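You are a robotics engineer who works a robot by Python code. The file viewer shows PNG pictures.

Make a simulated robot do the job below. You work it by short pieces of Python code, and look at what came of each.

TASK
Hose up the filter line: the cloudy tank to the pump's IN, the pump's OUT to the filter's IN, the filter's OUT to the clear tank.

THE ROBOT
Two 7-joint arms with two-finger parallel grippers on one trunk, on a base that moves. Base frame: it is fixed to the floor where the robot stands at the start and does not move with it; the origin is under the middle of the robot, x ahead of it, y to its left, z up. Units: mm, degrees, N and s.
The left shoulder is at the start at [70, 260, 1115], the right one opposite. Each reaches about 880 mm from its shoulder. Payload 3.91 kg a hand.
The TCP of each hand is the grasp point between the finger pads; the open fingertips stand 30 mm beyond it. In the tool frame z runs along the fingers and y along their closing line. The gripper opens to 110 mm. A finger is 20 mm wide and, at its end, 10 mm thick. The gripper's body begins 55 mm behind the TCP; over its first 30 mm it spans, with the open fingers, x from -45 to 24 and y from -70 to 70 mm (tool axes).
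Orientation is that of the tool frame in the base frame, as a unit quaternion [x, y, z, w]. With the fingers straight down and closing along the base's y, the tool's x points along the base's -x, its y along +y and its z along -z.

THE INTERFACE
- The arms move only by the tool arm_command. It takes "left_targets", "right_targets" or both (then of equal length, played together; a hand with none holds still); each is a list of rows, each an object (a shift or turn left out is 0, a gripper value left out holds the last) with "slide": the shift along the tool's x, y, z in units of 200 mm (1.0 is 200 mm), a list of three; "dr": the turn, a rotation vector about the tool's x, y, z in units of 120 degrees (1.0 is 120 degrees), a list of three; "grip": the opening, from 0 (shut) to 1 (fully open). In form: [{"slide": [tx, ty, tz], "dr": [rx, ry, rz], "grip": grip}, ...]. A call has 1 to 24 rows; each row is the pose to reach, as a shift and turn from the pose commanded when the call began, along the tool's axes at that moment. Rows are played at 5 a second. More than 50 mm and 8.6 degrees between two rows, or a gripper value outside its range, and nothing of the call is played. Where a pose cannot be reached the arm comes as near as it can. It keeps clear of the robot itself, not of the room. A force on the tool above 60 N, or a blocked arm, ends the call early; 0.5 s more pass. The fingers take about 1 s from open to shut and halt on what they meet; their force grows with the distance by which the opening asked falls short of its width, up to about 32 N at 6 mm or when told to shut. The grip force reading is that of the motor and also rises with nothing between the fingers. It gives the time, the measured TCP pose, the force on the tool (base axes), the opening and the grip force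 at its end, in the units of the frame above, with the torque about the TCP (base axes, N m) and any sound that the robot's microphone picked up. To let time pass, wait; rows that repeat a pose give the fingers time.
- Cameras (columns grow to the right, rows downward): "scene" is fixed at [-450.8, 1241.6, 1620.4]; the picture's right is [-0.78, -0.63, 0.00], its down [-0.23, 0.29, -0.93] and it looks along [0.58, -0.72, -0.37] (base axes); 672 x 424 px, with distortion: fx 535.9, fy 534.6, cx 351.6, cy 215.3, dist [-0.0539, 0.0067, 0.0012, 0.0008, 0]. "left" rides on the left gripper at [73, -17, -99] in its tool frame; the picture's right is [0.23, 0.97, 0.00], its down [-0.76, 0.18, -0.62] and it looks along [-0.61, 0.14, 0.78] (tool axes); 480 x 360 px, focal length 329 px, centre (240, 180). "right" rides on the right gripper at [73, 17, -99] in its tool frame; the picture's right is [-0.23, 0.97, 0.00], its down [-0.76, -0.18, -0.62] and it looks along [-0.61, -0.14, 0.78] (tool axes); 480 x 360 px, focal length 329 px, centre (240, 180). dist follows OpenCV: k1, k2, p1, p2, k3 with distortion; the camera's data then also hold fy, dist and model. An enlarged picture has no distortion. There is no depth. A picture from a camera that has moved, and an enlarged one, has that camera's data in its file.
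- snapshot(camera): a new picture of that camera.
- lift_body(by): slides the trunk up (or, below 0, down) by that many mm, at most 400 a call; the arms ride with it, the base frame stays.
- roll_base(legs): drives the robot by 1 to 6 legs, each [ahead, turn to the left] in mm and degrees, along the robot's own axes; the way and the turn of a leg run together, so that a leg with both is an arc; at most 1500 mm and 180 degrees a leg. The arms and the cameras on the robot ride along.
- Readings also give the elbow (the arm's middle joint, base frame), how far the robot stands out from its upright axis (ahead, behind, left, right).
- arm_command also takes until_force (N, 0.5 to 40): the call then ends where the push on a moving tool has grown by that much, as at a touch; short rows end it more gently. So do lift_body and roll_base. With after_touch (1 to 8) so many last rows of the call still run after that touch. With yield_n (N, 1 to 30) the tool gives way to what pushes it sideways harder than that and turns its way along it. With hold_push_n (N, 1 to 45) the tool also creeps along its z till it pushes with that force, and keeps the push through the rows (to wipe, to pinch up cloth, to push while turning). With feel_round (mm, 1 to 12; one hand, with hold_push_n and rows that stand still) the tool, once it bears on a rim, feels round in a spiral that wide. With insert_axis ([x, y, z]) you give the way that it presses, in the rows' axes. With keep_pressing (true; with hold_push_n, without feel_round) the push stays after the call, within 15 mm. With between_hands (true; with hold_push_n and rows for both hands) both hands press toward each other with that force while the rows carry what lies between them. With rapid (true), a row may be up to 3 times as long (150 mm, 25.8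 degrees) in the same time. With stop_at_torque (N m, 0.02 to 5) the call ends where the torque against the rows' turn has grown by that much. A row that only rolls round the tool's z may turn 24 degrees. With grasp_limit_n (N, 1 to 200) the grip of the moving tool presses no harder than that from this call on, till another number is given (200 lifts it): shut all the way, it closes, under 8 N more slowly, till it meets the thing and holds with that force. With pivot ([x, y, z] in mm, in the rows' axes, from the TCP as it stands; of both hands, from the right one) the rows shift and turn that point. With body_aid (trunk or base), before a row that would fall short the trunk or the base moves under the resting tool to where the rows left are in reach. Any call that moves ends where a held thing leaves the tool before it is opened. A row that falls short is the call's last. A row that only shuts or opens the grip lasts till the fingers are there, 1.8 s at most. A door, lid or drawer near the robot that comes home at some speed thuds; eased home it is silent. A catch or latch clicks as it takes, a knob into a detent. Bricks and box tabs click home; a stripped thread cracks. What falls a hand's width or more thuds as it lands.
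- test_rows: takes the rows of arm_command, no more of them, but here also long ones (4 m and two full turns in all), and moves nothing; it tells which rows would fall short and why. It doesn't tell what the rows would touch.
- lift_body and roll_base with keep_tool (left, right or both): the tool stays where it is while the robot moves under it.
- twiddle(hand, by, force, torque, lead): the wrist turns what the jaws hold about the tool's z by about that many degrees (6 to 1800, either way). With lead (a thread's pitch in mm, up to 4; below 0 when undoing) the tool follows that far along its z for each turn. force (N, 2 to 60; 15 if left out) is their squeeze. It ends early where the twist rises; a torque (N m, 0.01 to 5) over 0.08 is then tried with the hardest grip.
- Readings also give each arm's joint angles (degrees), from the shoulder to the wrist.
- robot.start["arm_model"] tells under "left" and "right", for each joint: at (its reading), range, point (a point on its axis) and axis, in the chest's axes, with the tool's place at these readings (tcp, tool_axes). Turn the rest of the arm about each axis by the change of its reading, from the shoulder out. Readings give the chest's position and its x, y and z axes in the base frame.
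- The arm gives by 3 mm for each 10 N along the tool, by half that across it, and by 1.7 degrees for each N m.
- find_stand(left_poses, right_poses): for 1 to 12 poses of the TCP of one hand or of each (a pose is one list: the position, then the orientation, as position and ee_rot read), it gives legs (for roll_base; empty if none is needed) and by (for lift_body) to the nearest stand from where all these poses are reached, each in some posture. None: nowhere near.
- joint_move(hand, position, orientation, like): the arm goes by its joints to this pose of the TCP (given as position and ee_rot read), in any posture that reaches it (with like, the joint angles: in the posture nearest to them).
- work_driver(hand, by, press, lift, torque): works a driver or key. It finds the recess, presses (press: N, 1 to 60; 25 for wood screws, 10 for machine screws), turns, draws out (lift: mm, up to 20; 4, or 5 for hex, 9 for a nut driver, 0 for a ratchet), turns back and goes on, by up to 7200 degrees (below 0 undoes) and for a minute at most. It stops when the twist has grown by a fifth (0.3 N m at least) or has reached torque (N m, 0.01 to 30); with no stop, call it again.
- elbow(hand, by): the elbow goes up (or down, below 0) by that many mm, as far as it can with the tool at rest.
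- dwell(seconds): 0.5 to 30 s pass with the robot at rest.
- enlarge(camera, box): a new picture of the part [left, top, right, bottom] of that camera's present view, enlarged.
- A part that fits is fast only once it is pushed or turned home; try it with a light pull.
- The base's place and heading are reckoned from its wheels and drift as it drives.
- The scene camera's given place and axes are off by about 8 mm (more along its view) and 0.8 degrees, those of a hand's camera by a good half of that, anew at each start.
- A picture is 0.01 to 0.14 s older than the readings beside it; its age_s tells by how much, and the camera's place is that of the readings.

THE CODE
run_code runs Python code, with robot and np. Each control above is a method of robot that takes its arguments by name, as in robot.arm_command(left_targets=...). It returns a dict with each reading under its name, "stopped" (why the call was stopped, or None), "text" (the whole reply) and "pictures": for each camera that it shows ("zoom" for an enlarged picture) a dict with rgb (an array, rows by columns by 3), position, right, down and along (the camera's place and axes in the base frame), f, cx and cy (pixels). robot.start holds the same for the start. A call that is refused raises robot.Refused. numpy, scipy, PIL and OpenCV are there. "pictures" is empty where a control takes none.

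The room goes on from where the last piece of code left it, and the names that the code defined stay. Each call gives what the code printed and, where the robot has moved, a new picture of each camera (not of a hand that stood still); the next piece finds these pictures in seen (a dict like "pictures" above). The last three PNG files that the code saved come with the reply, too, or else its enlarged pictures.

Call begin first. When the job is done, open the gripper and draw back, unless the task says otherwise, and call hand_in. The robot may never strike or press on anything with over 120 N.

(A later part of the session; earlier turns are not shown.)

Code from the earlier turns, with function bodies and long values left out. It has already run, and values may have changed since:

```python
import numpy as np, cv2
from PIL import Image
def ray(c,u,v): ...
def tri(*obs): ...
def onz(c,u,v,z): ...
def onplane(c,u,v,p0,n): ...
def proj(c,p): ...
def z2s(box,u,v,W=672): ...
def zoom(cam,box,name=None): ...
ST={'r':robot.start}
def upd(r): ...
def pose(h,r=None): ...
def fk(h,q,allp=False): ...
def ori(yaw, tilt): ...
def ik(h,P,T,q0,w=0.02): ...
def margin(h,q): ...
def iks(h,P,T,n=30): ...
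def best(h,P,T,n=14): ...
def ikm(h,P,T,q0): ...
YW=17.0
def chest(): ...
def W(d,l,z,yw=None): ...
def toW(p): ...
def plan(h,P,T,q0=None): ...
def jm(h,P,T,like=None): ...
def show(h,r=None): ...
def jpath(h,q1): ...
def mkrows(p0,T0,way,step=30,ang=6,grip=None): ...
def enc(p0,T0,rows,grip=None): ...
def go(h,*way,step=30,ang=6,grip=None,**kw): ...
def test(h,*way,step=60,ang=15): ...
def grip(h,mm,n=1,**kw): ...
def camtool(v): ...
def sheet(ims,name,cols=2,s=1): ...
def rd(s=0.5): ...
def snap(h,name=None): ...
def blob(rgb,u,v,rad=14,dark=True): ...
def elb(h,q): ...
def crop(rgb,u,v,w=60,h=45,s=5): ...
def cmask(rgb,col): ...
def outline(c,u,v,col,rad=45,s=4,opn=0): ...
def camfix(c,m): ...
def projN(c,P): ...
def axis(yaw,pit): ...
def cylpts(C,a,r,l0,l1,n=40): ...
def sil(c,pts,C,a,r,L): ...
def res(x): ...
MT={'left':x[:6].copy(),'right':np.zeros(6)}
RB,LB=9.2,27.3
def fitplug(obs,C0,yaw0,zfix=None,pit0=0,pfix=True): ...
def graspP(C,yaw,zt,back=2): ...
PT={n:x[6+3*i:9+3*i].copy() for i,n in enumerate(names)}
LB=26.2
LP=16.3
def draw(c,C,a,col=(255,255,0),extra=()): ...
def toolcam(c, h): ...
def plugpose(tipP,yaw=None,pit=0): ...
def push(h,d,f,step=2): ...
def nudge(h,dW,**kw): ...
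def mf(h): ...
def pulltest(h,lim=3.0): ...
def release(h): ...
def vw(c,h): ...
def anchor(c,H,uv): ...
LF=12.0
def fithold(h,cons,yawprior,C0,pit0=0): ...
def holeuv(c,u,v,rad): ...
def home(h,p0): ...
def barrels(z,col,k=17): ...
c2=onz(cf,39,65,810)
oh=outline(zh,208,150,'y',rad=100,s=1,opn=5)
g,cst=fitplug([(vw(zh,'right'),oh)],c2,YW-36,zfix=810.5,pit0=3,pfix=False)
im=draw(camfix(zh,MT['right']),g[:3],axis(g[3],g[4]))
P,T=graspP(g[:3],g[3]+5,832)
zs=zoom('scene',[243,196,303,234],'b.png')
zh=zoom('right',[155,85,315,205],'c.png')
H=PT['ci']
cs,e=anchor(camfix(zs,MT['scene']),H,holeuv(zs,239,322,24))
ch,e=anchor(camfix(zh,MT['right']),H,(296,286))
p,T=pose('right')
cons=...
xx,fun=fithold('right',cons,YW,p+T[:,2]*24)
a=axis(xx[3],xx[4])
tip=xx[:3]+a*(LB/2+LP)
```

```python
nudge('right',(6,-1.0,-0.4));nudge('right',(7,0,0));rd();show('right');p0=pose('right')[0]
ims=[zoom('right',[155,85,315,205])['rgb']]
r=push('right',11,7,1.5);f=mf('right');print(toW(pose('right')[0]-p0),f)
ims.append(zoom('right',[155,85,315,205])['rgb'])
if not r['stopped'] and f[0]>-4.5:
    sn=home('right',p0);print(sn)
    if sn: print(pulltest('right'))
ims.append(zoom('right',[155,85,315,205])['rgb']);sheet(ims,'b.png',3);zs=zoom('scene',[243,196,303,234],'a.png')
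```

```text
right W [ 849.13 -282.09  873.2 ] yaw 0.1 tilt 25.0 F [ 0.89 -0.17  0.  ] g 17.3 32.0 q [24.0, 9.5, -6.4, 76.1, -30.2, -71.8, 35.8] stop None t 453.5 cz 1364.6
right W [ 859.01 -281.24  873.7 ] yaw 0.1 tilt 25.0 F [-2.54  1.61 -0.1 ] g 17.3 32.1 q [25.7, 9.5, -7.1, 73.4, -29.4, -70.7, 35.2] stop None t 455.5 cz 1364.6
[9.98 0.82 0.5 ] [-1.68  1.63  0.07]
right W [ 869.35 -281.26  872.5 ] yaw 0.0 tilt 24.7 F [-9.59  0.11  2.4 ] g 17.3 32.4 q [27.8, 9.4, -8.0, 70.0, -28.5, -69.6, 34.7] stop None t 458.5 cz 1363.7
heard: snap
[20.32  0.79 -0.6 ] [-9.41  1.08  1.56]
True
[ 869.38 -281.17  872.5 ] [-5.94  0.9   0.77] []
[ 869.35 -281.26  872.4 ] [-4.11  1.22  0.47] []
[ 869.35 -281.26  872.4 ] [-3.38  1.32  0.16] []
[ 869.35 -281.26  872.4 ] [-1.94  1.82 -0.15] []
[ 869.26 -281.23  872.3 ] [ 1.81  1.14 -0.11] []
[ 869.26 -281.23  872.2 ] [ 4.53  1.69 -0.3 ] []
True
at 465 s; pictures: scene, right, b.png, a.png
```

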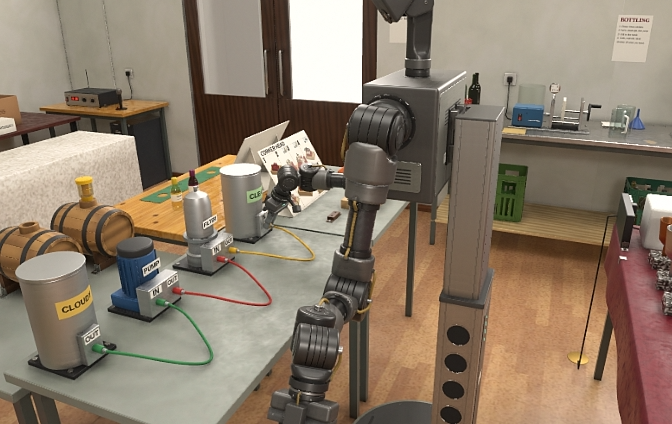

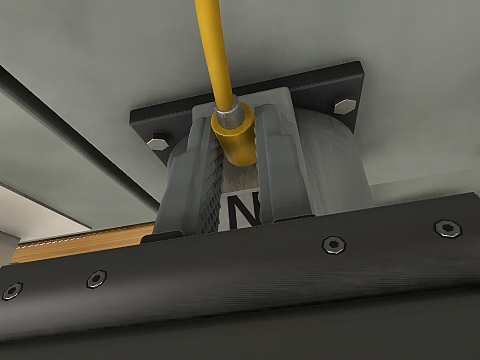

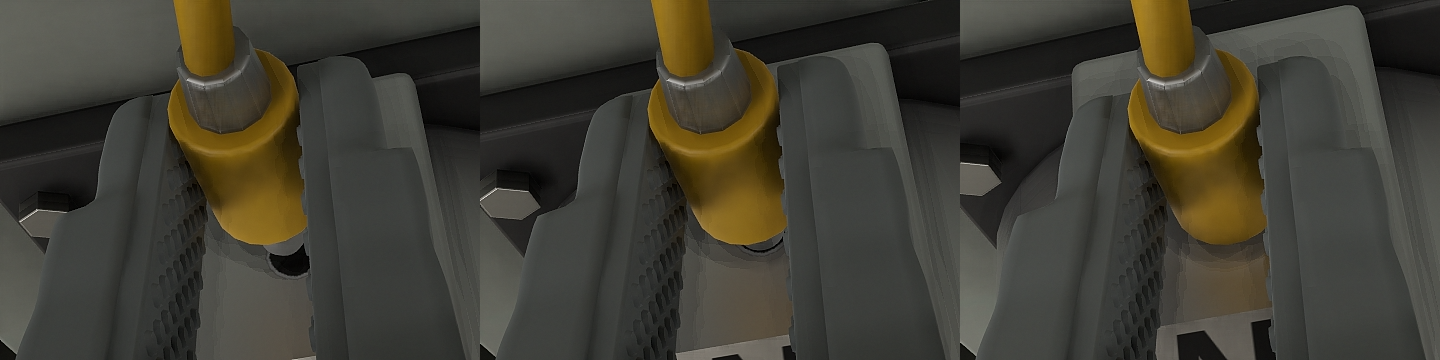

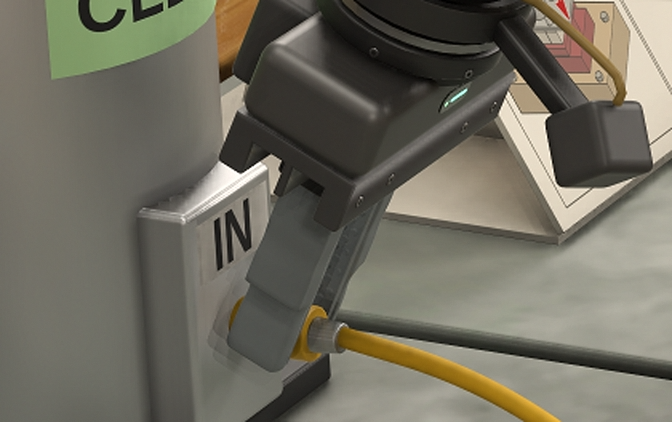

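```python
release('right')
go('right',(W(770,-270,975),ori(YW,30)),step=15);grip('right',110,2);grip('left',110,2)
r=upd(robot.roll_base(legs=[[-150,0]]));print(r['stopped']);r=rd(3);show('right');show('left');print([l for l in r['text'].split('\n') if 'heard' in l])
ims=[zoom('scene',b)['rgb'] for b in ([70,322,130,360],[140,277,200,315],[200,235,260,273],[243,200,303,238])]
sheet(ims,'a.png');z=zoom('scene',[0,150,400,402],'b.png')
```

```text
right W [ 832.52 -282.03  922.6 ] yaw 0.1 tilt 25.1 F [0.15 0.16 0.5 ] g 42.8 0.0 q [22.5, 4.3, 4.0, 86.8, -38.1, -83.0, 34.2] stop None t 468.6 cz 1363.6
None
right W [ 623.34 -270.88  975.2 ] yaw 0.0 tilt 29.9 F [-0.04  0.22 -1.1 ] g 109.5 0.0 q [15.2, -7.2, 16.4, 108.6, -45.7, -93.8, 28.0] stop None t 477.2 cz 1363.2
left W [121.22 699.53 898.6 ] yaw 89.8 tilt 29.7 F [-0.5  -0.27  0.8 ] g 109.8 0.1 q [6.2, 5.9, 93.5, 104.6, 21.8, -79.6, -28.0] stop None t 477.2 cz 1363.2
[]
at 477 s; pictures: scene, right, left, a.png, b.png
```

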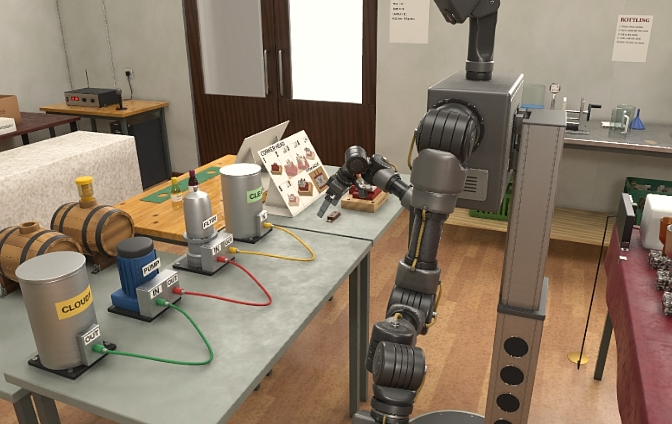

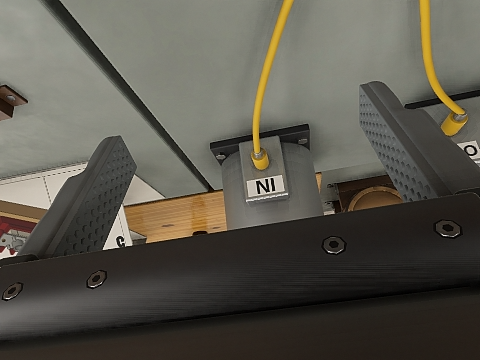

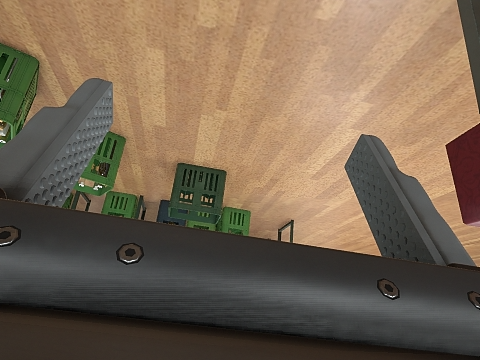

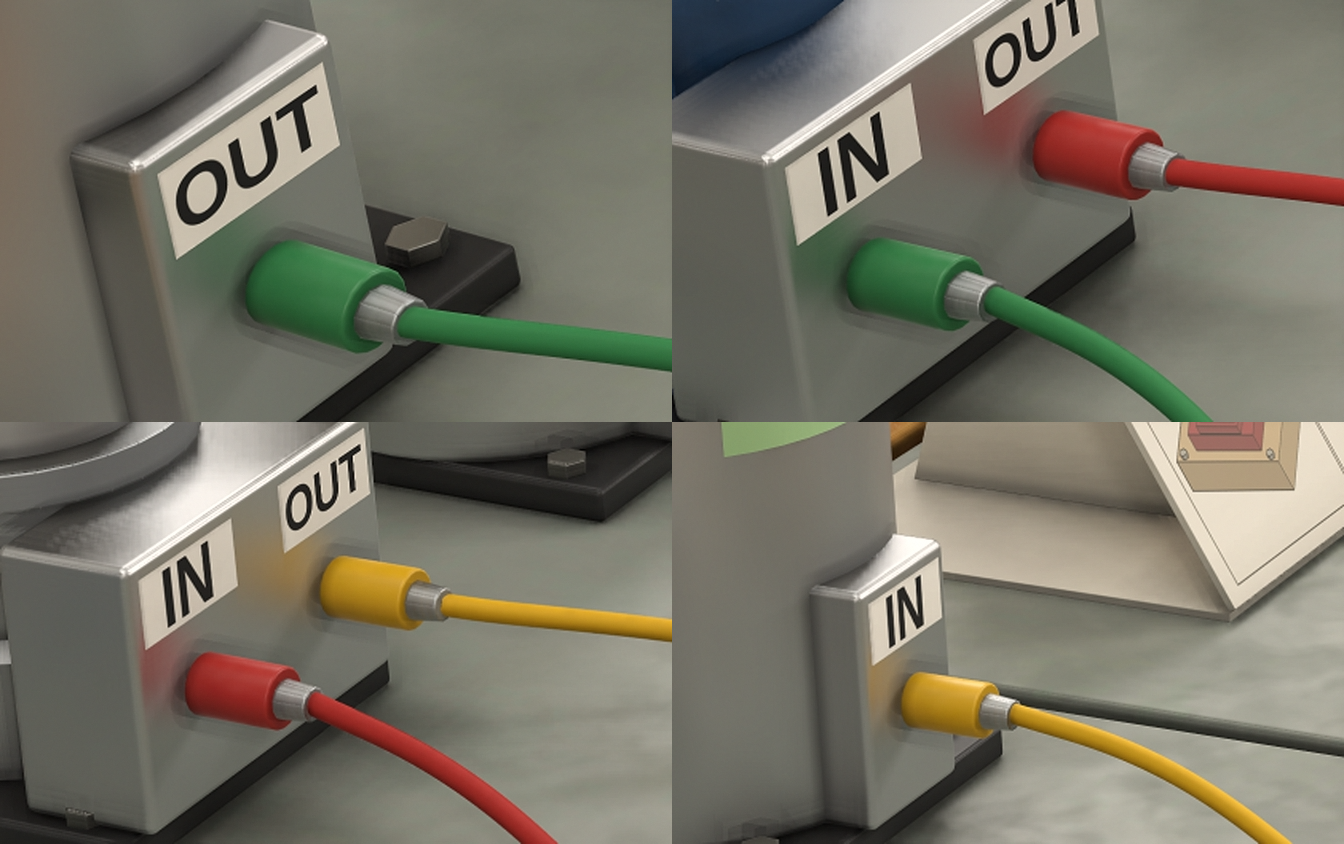

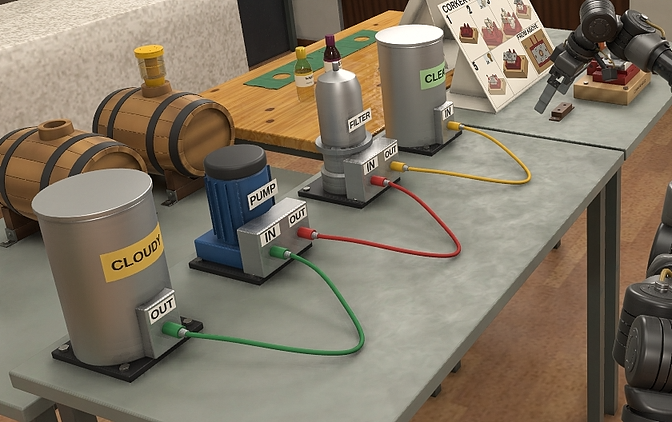

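Request:
hand_in()

```text
Handed in.
```

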